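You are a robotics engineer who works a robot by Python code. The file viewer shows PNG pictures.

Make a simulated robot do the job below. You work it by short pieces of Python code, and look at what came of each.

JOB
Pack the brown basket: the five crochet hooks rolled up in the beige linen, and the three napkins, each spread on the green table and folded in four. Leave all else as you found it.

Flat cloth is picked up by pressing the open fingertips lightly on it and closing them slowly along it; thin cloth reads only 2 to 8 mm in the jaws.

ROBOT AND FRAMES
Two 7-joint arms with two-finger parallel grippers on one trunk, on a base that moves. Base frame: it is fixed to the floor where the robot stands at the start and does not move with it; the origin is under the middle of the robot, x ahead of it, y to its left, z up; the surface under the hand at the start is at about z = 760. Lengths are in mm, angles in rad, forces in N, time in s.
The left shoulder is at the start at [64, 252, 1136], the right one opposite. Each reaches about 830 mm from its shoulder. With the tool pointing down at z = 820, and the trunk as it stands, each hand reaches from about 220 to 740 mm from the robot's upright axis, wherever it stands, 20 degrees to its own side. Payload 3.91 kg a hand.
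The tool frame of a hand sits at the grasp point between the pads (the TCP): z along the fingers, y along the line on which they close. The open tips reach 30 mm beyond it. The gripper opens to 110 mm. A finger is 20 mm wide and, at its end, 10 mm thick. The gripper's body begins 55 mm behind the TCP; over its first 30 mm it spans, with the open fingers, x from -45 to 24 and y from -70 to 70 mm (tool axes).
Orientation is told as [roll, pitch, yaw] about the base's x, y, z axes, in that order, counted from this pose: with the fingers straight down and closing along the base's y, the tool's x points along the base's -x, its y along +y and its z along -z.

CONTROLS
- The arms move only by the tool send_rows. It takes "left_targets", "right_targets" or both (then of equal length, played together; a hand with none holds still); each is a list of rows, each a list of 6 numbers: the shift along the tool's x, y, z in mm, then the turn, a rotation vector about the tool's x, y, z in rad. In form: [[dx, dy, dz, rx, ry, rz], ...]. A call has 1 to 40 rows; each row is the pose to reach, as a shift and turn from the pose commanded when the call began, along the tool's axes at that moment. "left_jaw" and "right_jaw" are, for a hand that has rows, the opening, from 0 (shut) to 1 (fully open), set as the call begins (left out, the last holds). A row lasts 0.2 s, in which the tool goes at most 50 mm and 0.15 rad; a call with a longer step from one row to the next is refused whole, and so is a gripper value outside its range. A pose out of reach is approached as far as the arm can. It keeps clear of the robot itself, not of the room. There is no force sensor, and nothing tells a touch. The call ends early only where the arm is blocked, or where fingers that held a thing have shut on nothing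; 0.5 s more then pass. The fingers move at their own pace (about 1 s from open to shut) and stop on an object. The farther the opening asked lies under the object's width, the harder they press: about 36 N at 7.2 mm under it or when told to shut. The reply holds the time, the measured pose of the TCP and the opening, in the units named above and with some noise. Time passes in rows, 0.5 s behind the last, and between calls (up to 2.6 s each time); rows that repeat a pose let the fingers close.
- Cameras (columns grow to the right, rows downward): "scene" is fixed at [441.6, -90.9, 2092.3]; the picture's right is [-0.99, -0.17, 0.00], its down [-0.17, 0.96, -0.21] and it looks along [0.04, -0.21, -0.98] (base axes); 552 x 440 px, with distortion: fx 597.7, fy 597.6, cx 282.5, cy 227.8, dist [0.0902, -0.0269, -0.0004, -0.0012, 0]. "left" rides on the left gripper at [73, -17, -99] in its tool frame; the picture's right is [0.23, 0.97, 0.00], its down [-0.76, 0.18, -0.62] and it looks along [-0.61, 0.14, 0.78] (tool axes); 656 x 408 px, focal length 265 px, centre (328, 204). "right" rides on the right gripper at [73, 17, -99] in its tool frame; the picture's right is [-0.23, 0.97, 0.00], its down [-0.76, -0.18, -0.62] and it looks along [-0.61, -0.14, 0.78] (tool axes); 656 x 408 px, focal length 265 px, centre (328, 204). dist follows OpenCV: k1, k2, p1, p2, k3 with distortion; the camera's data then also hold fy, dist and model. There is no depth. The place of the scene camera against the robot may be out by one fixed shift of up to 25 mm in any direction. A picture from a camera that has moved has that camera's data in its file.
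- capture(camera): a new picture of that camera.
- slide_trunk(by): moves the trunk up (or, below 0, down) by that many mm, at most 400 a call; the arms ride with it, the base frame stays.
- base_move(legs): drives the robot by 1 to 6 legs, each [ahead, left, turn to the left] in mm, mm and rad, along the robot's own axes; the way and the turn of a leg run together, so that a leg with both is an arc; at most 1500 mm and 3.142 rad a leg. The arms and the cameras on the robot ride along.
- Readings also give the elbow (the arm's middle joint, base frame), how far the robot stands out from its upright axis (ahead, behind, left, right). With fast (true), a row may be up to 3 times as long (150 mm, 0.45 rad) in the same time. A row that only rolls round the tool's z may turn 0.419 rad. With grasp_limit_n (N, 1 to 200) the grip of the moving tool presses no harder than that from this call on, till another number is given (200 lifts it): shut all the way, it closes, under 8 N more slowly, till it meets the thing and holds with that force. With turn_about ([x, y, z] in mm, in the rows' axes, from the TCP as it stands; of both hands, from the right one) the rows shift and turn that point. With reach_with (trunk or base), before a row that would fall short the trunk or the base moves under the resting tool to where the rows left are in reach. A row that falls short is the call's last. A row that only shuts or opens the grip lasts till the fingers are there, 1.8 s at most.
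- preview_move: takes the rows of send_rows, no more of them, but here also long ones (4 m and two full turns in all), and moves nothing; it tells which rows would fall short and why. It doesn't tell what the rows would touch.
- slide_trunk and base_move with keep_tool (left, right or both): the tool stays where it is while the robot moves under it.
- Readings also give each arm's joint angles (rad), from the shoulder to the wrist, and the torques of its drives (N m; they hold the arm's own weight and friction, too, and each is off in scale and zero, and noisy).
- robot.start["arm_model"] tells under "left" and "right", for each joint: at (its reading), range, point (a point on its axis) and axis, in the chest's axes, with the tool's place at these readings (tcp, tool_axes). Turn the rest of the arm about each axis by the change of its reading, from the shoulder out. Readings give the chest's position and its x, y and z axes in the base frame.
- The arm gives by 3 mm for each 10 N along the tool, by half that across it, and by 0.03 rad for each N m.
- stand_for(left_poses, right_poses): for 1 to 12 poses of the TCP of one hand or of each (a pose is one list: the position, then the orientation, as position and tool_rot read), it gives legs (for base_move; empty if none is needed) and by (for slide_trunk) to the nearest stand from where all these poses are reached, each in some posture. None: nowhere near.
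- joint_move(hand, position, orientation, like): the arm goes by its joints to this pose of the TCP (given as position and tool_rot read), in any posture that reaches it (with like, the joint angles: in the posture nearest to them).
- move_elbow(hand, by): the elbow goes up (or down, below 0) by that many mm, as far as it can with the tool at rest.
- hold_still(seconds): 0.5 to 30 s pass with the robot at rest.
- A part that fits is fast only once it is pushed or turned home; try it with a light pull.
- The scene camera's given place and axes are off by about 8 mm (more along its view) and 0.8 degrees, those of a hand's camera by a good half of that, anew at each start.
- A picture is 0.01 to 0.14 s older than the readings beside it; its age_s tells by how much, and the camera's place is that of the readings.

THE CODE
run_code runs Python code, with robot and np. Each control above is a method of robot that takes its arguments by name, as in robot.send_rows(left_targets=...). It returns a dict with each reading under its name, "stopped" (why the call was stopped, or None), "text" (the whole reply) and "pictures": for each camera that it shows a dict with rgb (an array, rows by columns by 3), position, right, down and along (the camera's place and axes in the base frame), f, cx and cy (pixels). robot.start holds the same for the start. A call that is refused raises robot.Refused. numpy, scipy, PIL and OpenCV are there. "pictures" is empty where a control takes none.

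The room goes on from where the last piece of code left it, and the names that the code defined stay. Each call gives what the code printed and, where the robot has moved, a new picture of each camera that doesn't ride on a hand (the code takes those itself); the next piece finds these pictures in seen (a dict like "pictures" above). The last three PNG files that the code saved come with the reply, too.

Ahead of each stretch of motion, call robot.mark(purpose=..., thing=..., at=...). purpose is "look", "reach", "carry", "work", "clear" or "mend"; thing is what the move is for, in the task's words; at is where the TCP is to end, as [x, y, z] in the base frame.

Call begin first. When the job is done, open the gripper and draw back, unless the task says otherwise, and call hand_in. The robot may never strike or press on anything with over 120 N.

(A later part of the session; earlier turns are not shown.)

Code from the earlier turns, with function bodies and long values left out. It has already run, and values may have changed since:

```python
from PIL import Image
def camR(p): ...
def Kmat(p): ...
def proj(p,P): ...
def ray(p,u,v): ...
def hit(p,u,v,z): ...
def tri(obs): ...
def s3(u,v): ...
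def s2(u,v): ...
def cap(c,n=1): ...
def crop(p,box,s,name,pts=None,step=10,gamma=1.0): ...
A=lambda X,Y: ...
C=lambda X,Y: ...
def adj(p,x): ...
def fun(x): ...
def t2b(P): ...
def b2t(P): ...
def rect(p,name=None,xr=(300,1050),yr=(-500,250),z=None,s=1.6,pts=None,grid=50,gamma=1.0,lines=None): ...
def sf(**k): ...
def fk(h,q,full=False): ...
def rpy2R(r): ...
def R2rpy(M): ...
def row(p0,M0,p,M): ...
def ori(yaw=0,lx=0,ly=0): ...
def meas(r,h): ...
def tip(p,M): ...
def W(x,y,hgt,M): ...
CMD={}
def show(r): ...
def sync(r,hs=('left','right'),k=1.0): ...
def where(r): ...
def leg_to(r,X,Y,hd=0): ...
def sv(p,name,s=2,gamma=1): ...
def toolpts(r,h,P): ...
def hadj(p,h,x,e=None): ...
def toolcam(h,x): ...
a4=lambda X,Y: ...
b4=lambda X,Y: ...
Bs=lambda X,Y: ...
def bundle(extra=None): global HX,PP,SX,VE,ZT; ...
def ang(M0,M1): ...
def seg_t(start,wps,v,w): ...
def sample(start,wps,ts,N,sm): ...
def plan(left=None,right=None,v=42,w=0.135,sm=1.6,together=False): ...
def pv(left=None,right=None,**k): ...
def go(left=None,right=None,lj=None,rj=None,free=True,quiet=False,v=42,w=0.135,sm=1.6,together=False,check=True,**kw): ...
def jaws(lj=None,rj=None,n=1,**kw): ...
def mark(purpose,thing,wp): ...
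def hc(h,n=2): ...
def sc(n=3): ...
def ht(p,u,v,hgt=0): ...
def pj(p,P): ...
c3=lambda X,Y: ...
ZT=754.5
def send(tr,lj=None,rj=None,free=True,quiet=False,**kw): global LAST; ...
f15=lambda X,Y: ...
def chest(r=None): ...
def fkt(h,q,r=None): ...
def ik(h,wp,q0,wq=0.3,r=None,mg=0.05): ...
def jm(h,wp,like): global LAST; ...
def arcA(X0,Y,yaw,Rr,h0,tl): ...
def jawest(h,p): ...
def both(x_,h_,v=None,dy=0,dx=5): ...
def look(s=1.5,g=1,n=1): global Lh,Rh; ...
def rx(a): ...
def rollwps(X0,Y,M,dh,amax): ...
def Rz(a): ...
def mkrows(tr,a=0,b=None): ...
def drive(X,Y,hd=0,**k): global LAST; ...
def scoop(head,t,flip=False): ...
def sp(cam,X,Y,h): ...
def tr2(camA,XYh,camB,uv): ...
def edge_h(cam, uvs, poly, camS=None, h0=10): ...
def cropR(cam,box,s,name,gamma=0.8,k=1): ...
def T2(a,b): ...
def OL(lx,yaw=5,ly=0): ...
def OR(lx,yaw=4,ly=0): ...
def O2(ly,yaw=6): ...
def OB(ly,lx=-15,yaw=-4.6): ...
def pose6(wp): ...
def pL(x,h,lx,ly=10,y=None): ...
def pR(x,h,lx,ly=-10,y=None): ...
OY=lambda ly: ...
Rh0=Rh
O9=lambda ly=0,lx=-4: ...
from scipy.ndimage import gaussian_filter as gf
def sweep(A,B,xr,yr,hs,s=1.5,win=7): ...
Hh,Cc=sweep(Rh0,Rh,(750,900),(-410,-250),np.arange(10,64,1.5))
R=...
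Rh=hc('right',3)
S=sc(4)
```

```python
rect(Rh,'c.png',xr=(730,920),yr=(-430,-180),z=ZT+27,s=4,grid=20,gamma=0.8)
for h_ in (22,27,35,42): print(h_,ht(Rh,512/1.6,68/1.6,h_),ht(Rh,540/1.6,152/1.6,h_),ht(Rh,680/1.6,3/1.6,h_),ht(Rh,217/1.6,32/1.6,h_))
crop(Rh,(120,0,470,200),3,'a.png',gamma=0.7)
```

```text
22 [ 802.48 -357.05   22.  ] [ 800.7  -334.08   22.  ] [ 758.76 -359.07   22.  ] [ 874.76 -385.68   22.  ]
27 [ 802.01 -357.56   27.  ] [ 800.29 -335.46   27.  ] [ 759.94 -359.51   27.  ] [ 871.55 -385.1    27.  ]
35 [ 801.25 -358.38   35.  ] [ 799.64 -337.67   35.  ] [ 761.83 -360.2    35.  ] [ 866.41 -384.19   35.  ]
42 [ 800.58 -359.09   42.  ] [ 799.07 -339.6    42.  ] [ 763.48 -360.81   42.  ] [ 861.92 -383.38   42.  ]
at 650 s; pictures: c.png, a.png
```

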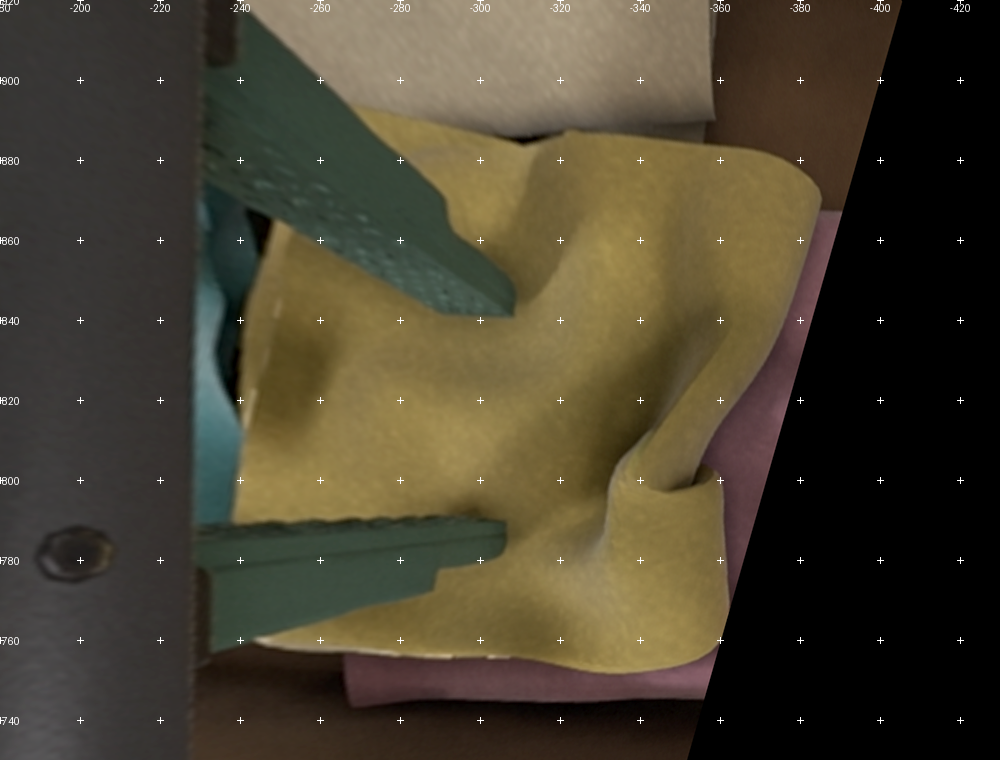

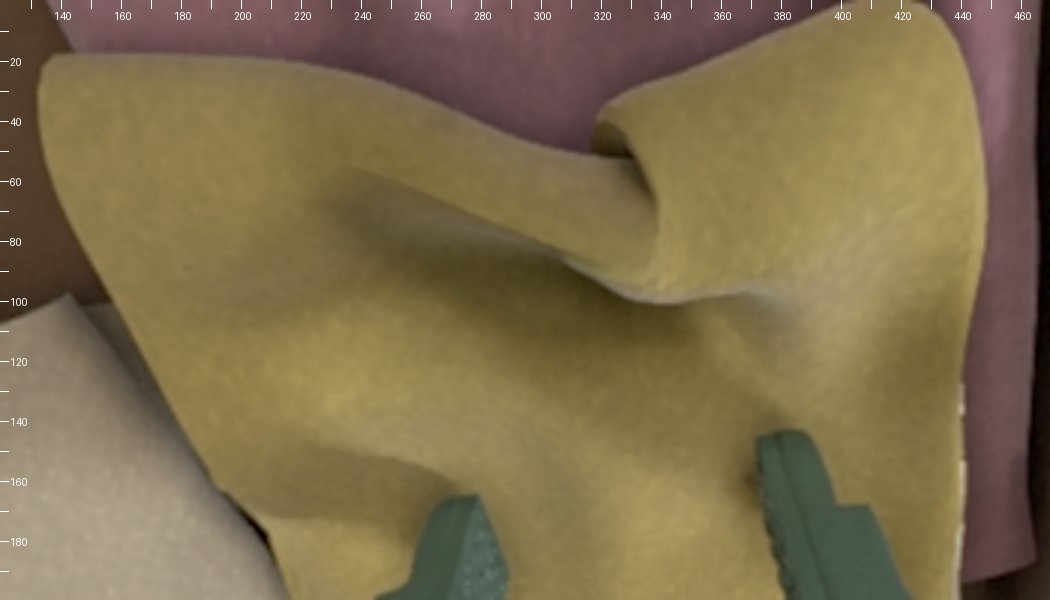

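```python
M9=O9(0,-2)
R=[(*W(816,-297,42,M9),12),(*W(809,-325,56,M9),16),(*W(804,-349,48,M9),14),(*W(804,-350,30,M9),9),(*W(804,-351,21,M9),6)]
mark('mend','yellow napkin (smooth in basket)',R[-1])
r=go(None,R,rj=None)
Rh=hc('right',3); sv(Rh,'a.png',1.6,0.7)
```

```text
left tip [540.  300.3 199.9] err [-0.   0.2 -0.1] w 20.2 elbow [ 300.  509. 1177.] q [ 2.56  1.33 -2.03  2.14  1.74 -1.5  -0.8 ]
right tip [ 803.6 -351.4   21.7] err [-0.4 -0.4  0.7] w 51.7 elbow [ 506. -434. 1060.] q [ 1.79  0.46 -1.52  0.83  1.44 -1.34 -1.13]
at 652 s; pictures: scene, a.png
```

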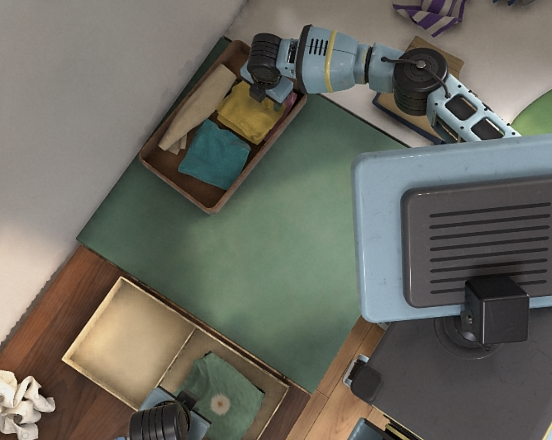

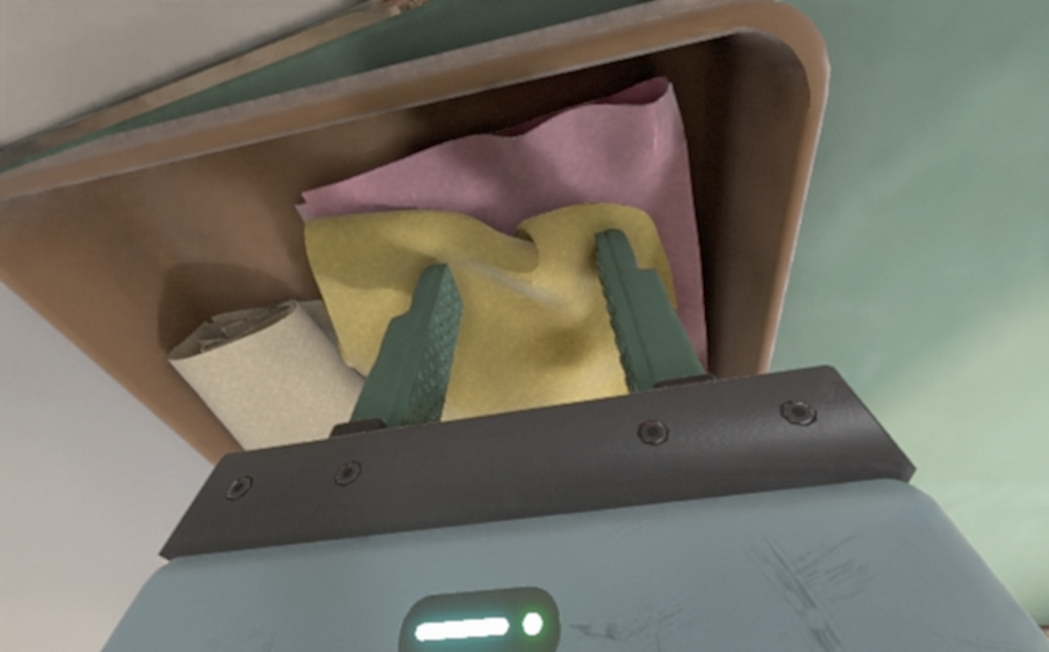

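```python
R=[(*W(806,-363,21,M9),4)]
r=go(None,R,rj=72)
Rh=hc('right',3); sv(Rh,'a.png',1.6,0.7)
```

```text
left tip [540.1 300.2 199.9] err [-0.   0.1 -0.1] w 20.2 elbow [ 300.  509. 1177.] q [ 2.56  1.33 -2.03  2.14  1.74 -1.5  -0.8 ]
right tip [ 805.9 -363.1   21.2] err [-0.1 -0.1  0.2] w 71.5 elbow [ 505. -434. 1060.] q [ 1.78  0.47 -1.52  0.8   1.44 -1.34 -1.17]
at 654 s; pictures: scene, a.png
```

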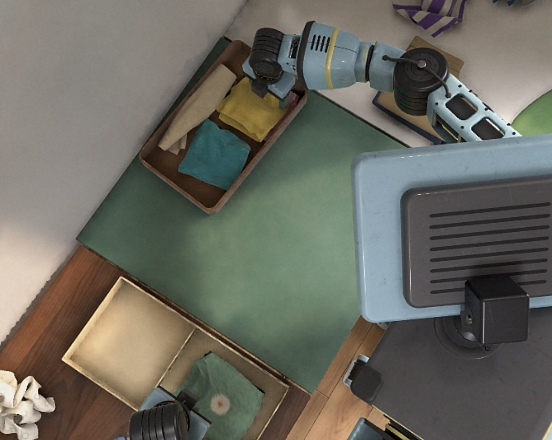

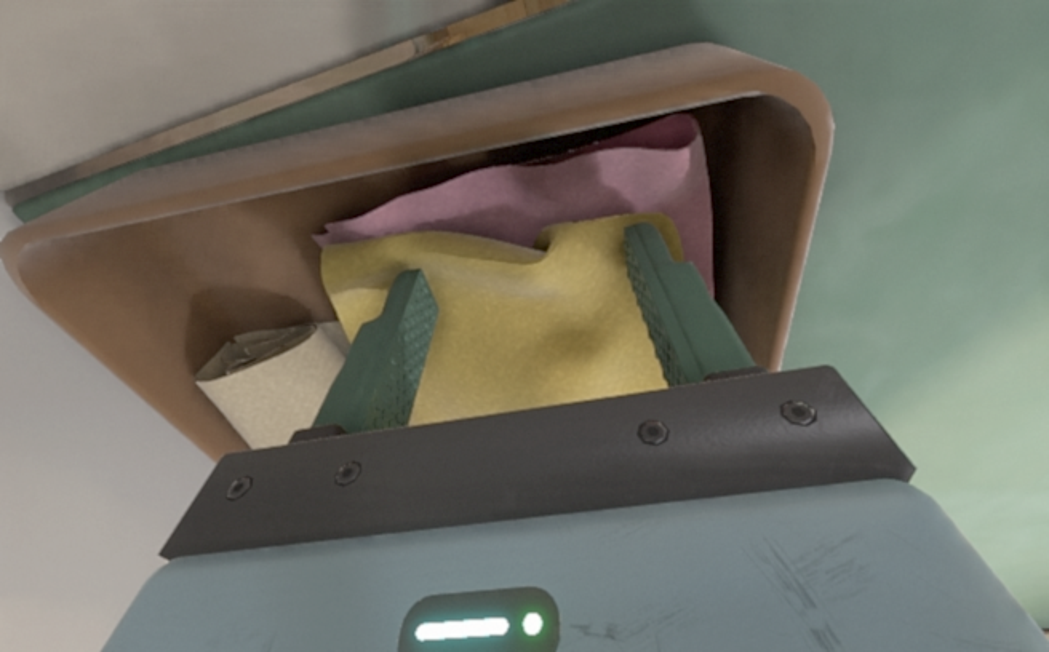

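```python
Rh1=Rh
R=[(*W(806,-363,40,M9),10),(*W(810,-368,72,O9(-12,-3)),18)]
mark('clear','yellow napkin',R[-1])
r=go(None,R)
Rh=hc('right',4); crop(Rh,(180,60,480,300),4,'a.png',gamma=0.7)
S=sc(5); rect(S,'b.png',xr=(730,920),yr=(-430,-180),z=ZT+28,s=4,grid=20,gamma=0.8)
```

```text
left tip [540.1 300.2 199.8] err [ 0.1  0.1 -0.2] w 20.2 elbow [ 300.  509. 1177.] q [ 2.56  1.33 -2.03  2.14  1.74 -1.5  -0.8 ]
right tip [ 809.5 -368.9   72.4] err [-0.5 -0.8  0.4] w 71.5 elbow [ 493. -466. 1073.] q [ 1.81  0.57 -1.38  0.85  1.57 -1.37 -1.26]
at 655 s; pictures: scene, a.png, b.png
```

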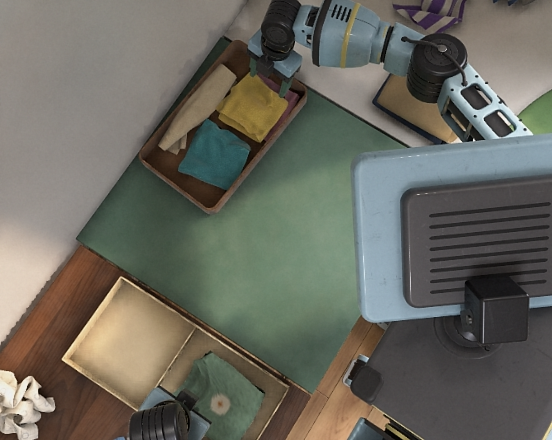

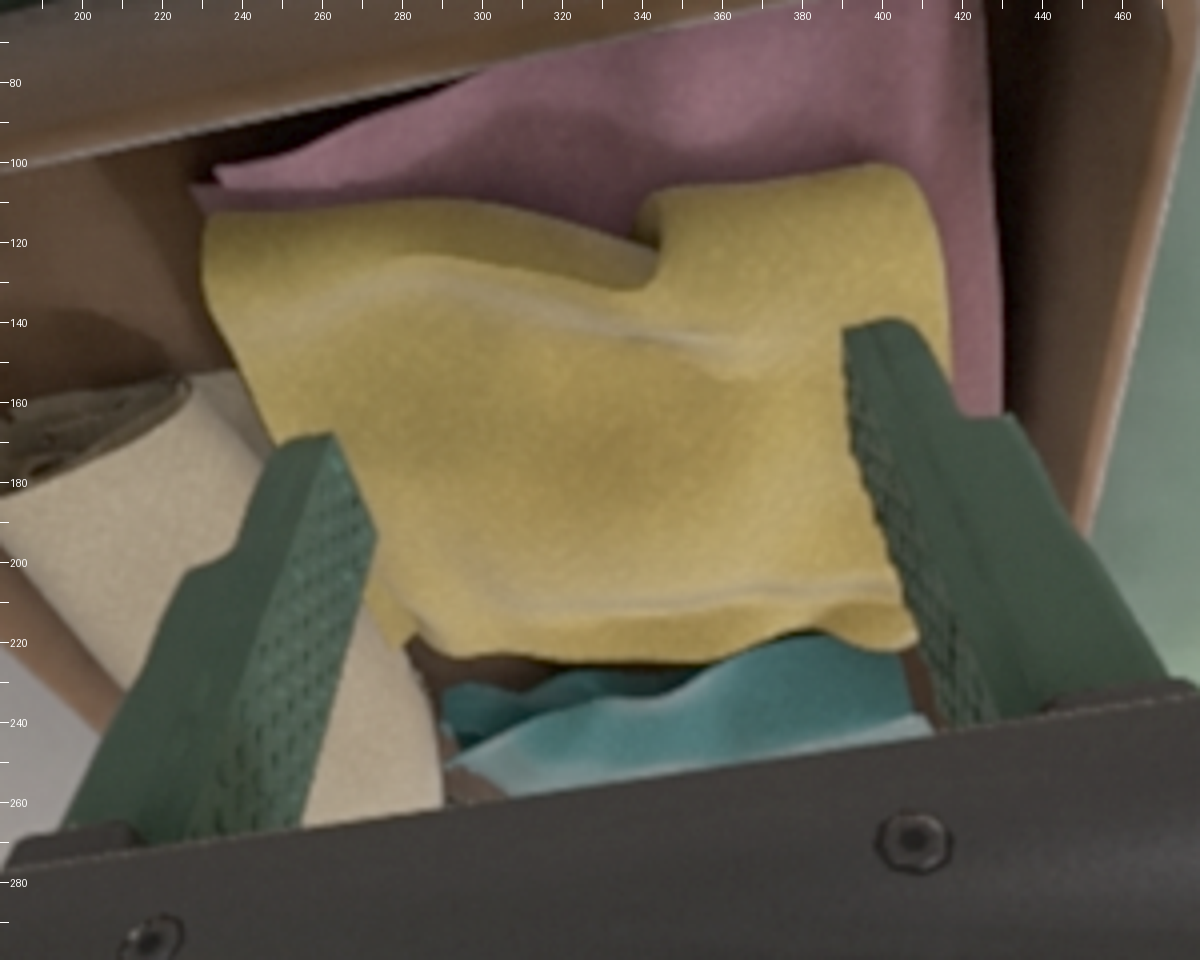

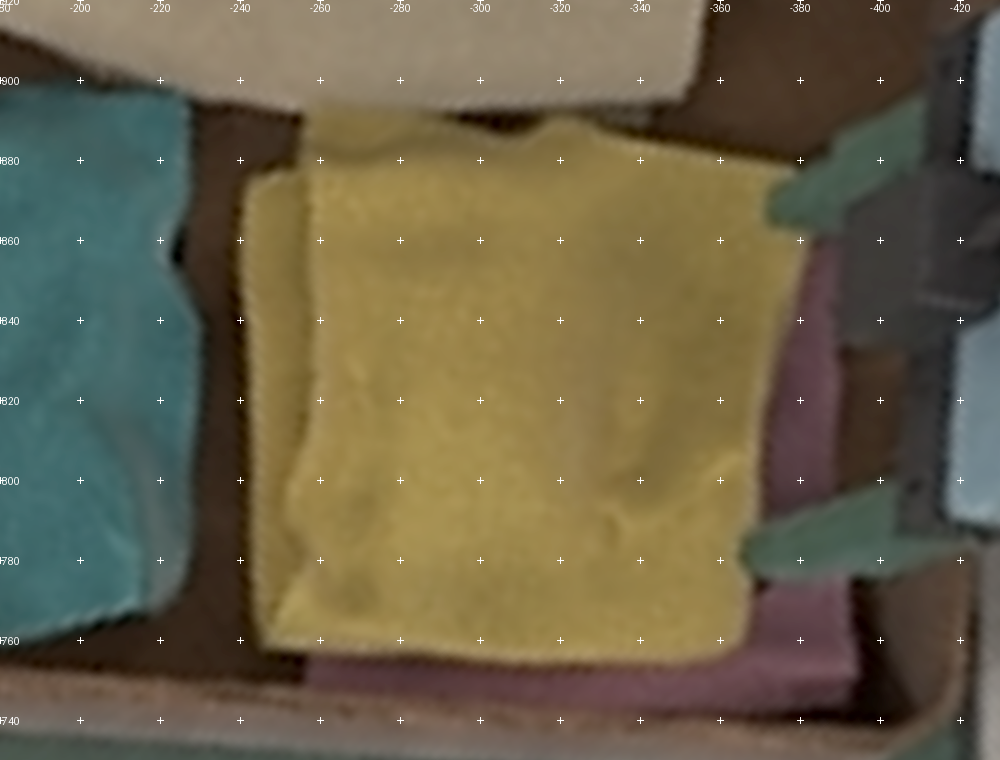

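```python
Rh=hc('right',8); crop(Rh,(270,190,430,290),7,'a.png',gamma=0.7)
S=sc(8); rect(S,'b.png',xr=(730,990),yr=(-270,-40),z=ZT+22,s=4,grid=20,gamma=0.7)
crop(Rh0,(420,0,656,200),4,'c.png',gamma=0.7)
```

```text
at 655 s; pictures: a.png, b.png, c.png
```

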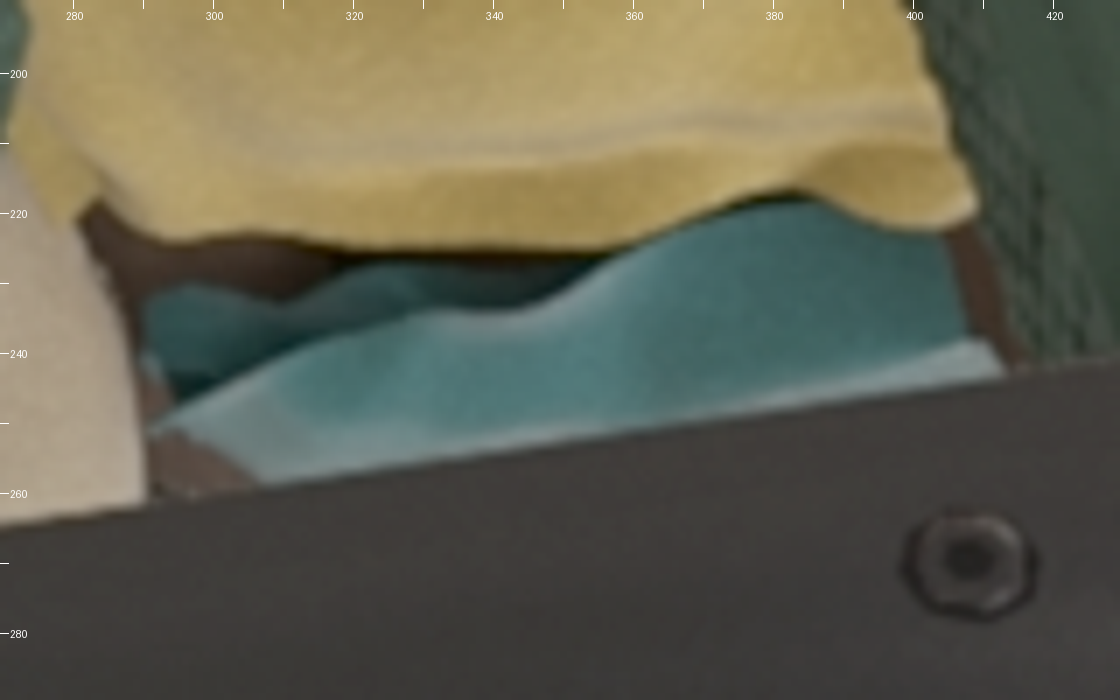

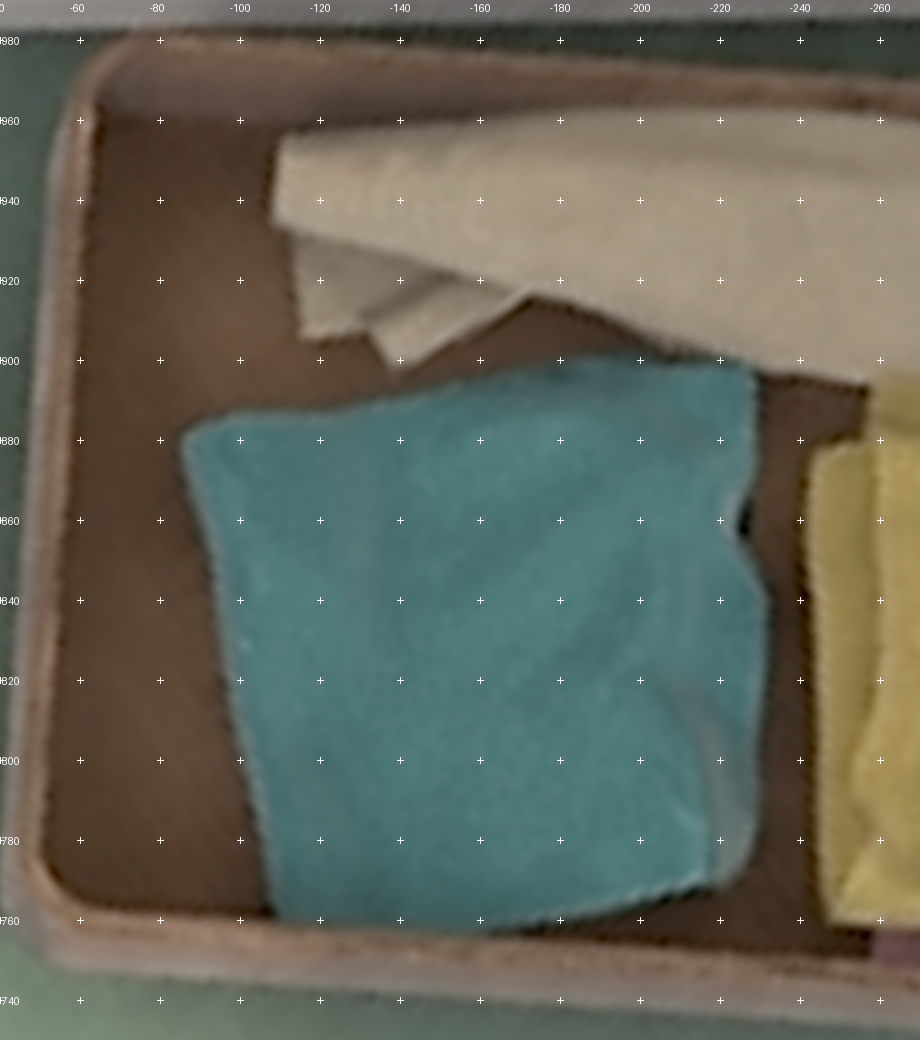

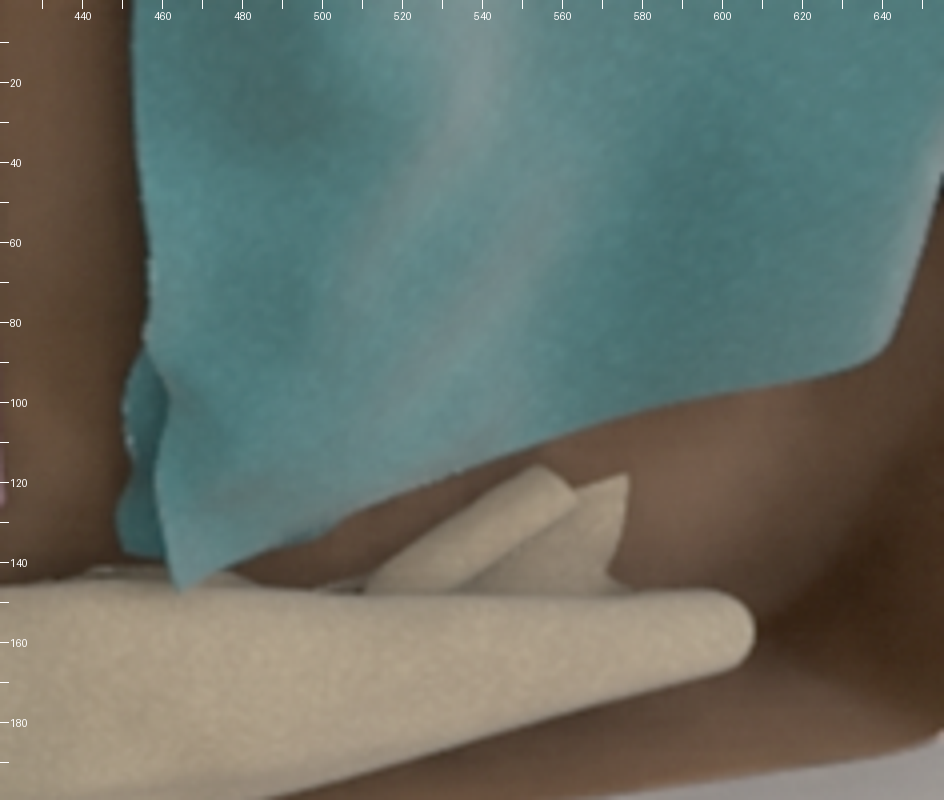

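```python
print(tr2(S,[769,-218,22],Rh,(409,238)))
print(T2((Rh0,465,146),(Rh,291,251)))
print(T2((Rh0,450,137),(Rh,290,234)))
print(T2((Rh0,462,98),(Rh,328,234)))
for h_ in (15,25,35,45): print(h_,ht(Rh,409,238,h_),ht(Rh,404,222,h_),ht(Rh,382,218,h_))
```

```text
(array([ 765.3, -215.5,   32.6]), array([1.1, 1.1]))
(array([ 891.8, -230.7,   36.5]), np.float64(0.3))
(array([ 892.7, -236.2,   17.3]), np.float64(0.5))
(array([ 851.6, -231.3,   23.8]), np.float64(2.9))
15 [ 762.47 -186.89   15.  ] [ 766.02 -221.23   15.  ] [ 788.11 -234.95   15.  ]
25 [ 763.47 -203.45   25.  ] [ 766.82 -235.78   25.  ] [ 787.61 -248.69   25.  ]
35 [ 764.48 -220.01   35.  ] [ 767.62 -250.32   35.  ] [ 787.11 -262.43   35.  ]
45 [ 765.49 -236.58   45.  ] [ 768.42 -264.87   45.  ] [ 786.61 -276.17   45.  ]
at 655 s; pictures: none, as the robot has not moved
```

```python
R=[W(825,-300,98,Rz(55)@ori(0,ly=0)),W(862,-195,78,ori(8,lx=-12))]
mark('look','crochet hooks rolled in the beige linen',R[-1])
r=go(None,R,w=0.14)
Rh=hc('right',8); sv(Rh,'a.png',1.6,0.7)
rect(Rh,'b.png',xr=(860,990),yr=(-300,-80),z=ZT+18,s=5,grid=20,gamma=0.65)
```

```text
left tip [540.2 300.1 199.8] err [ 0.1  0.  -0.2] w 20.2 elbow [ 300.  509. 1177.] q [ 2.56  1.33 -2.03  2.14  1.74 -1.5  -0.8 ]
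right tip [ 862.2 -195.4   77.2] err [ 0.3 -0.3 -0.7] w 71.5 elbow [ 534. -311. 1085.] q [ 1.88  0.09 -1.52  0.58  1.35 -1.28  0.38]
at 658 s; pictures: scene, a.png, b.png
```

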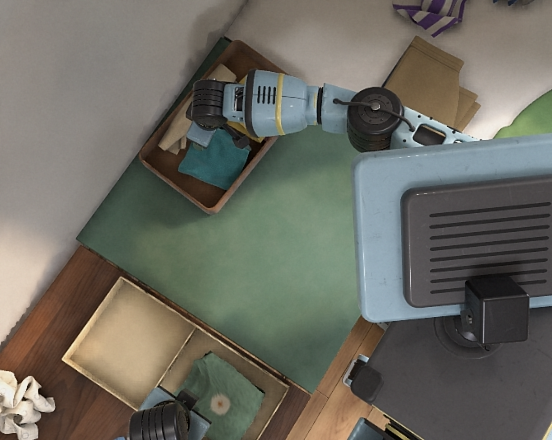

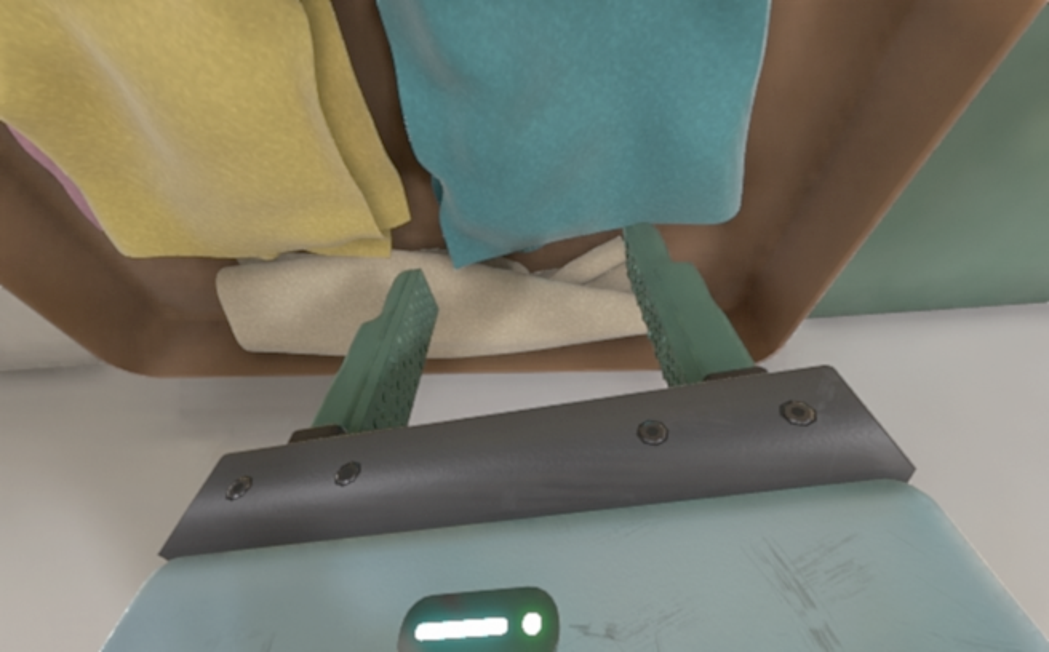

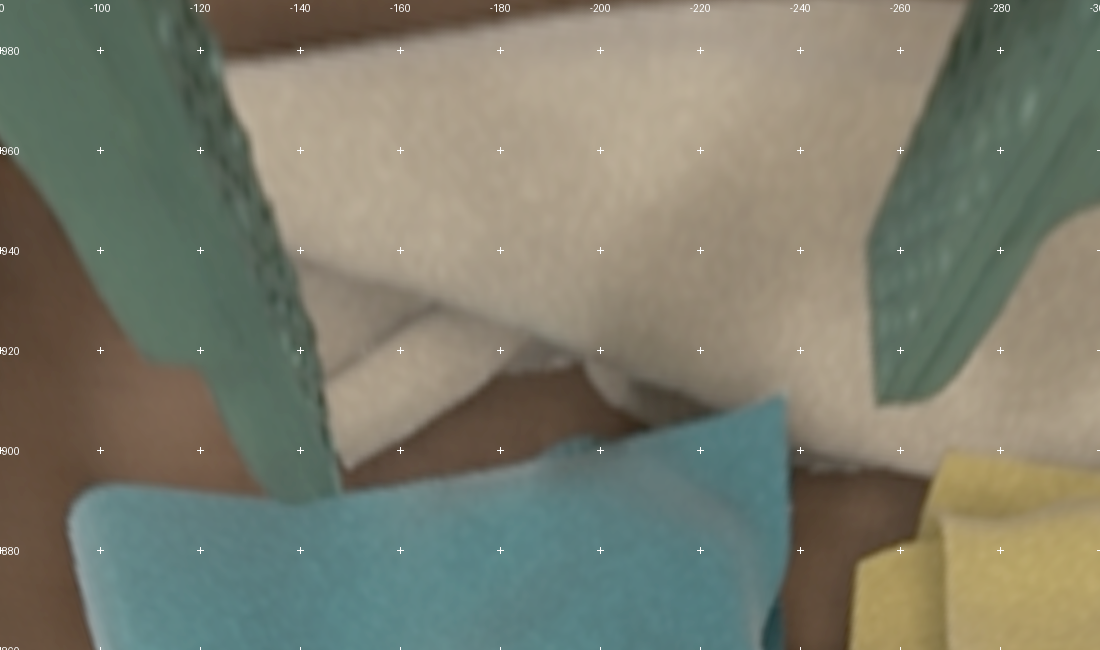

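```python
crop(Rh,(240,130,400,200),7,'a.png',gamma=0.65)
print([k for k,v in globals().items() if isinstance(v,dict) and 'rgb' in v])
st=robot.start['pictures']['scene']; sv(st,'b.png',2,0.9)
```

```text
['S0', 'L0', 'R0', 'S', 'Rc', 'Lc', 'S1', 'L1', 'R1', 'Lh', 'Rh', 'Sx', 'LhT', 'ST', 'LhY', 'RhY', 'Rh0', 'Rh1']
at 658 s; pictures: a.png, b.png
```

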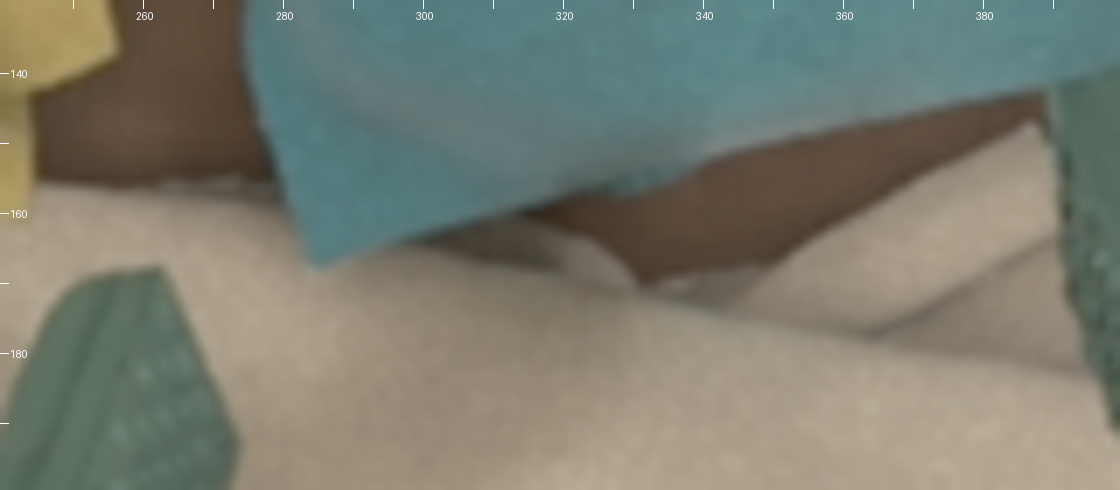

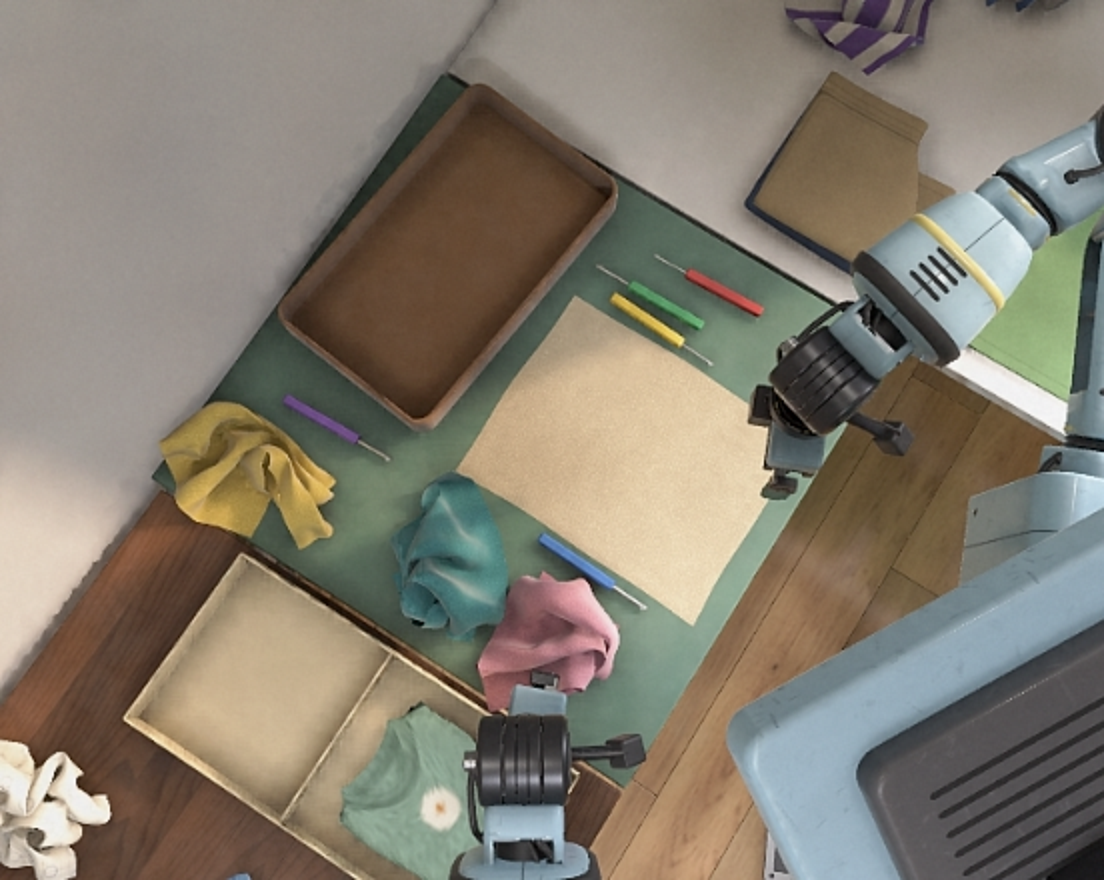

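```python
R=[W(830,-205,135,ori(12,lx=-8)),W(690,-260,205,ori(20,lx=-3)),W(560,-320,220,ori(23))]
L=[CMD['left']]
mark('clear','brown basket',R[-1])
r=go(L,R,lj=110,rj=110)
S=sc(6)
rect(S,'b.png',xr=(700,1000),yr=(-460,-20),z=ZT+22,s=2.3,grid=50,gamma=0.8)
sv(S,'a.png',2,0.9)
a=np.abs(S['rgb'].astype(float)-st['rgb'].astype(float)).mean(2)
Image.fromarray(np.clip(a*4,0,255).astype(np.uint8)).resize((1104,880)).save('c.png')
```

```text
left tip [540.4 300.3 199.5] err [ 0.4  0.2 -0.5] w 110.0 elbow [ 300.  509. 1177.] q [ 2.56  1.33 -2.03  2.14  1.74 -1.5  -0.8 ]
right tip [ 559.9 -320.4  219.9] err [-0.2 -0.4 -0.1] w 109.6 elbow [ 402. -581. 1142.] q [ 2.05  1.03 -1.38  2.14  1.67 -1.73  0.72]
at 661 s; pictures: scene, b.png, a.png, c.png
```

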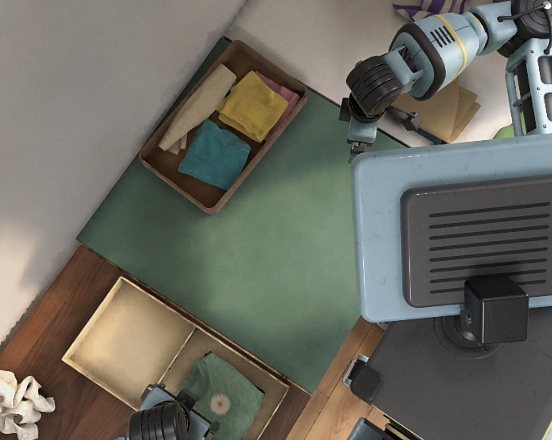

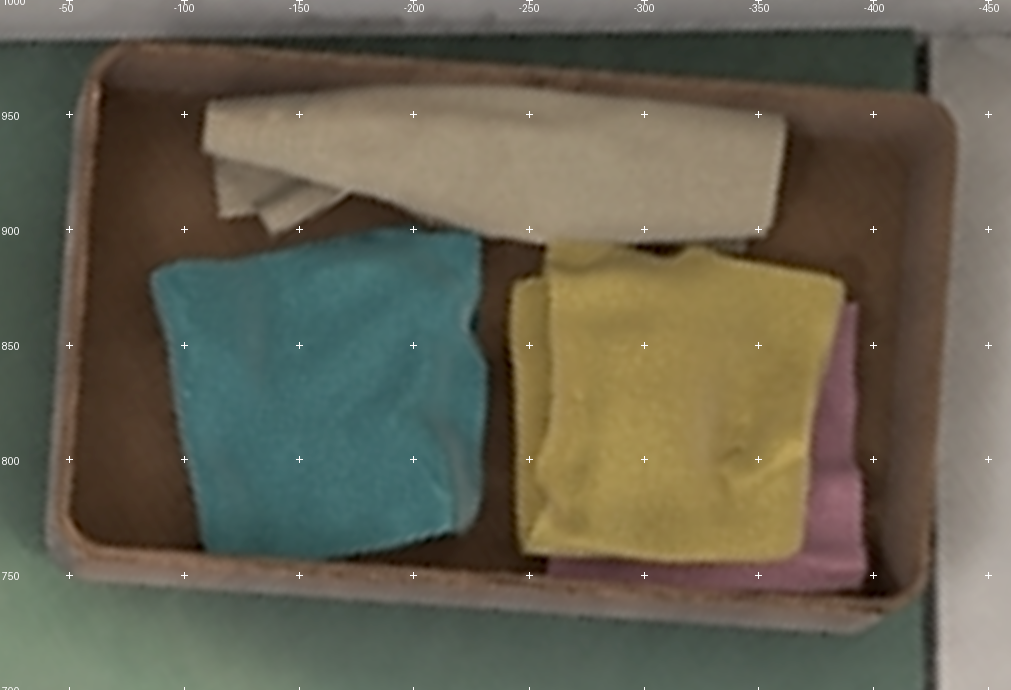

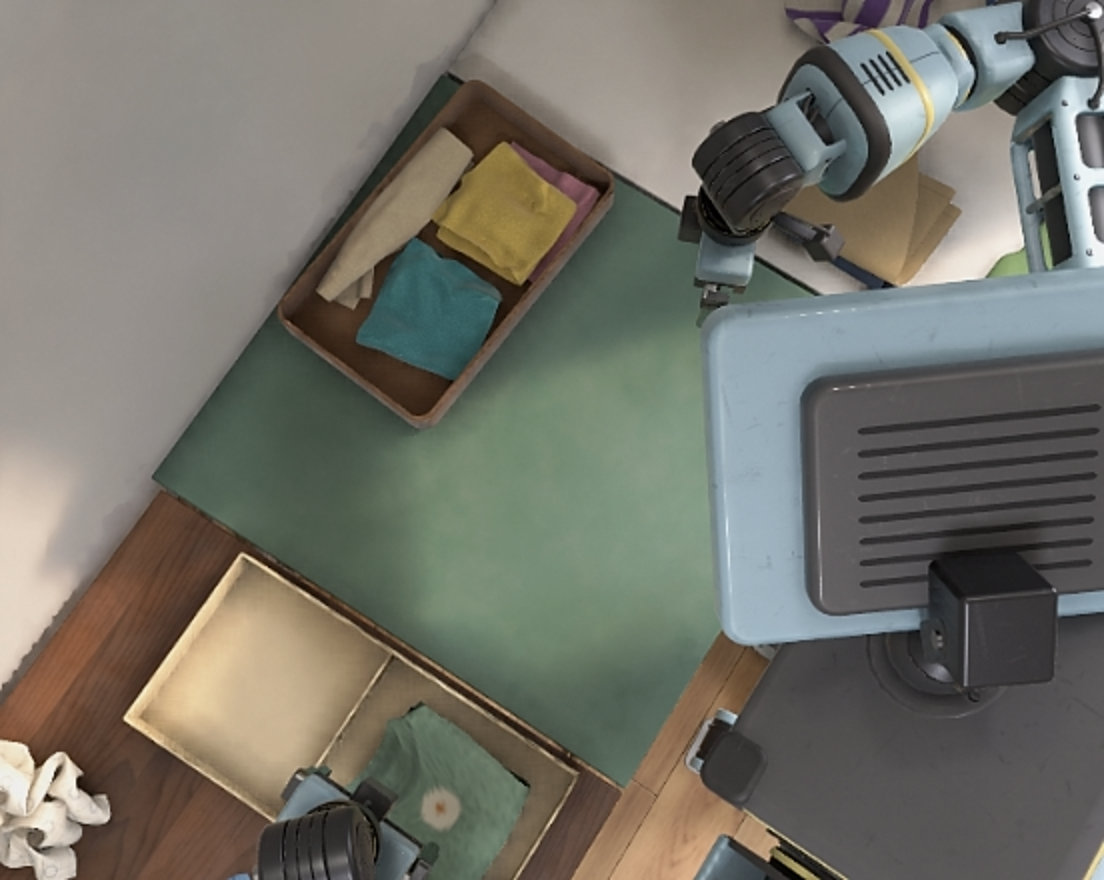

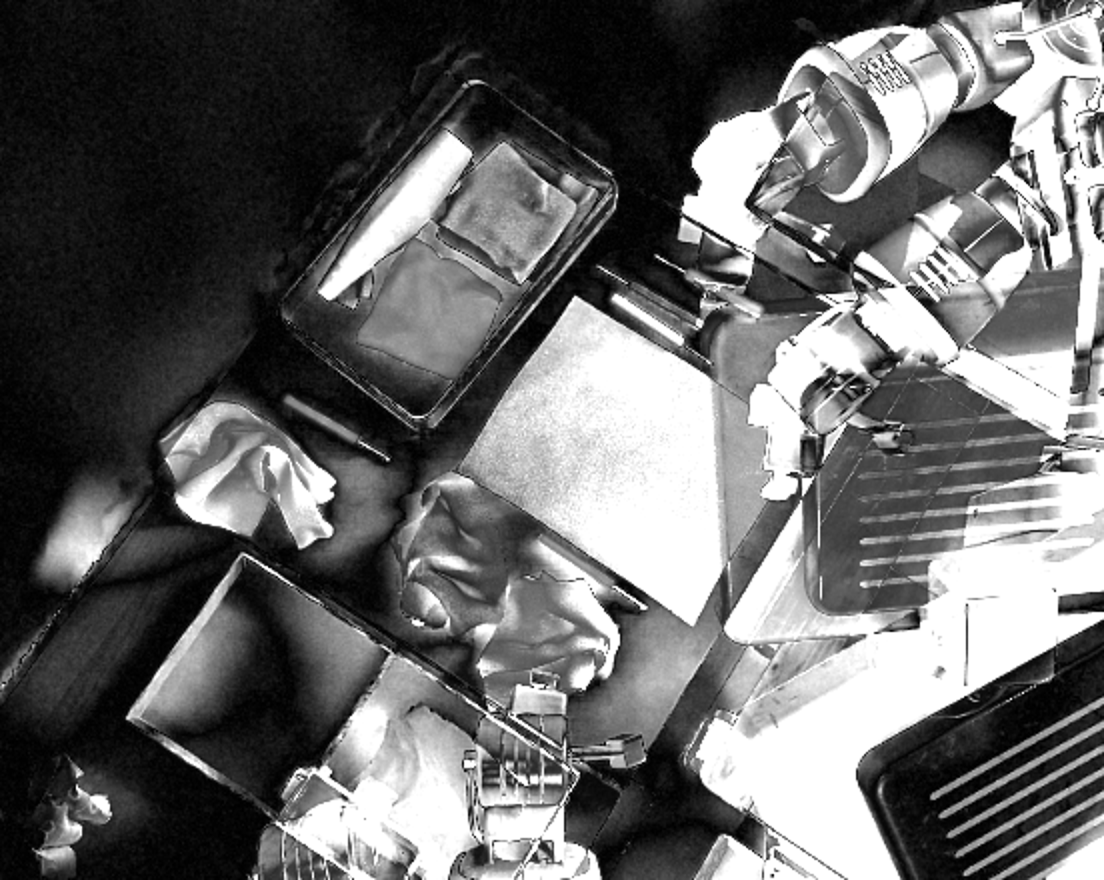

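Request:
hand_in()

```text
Handed in.
```

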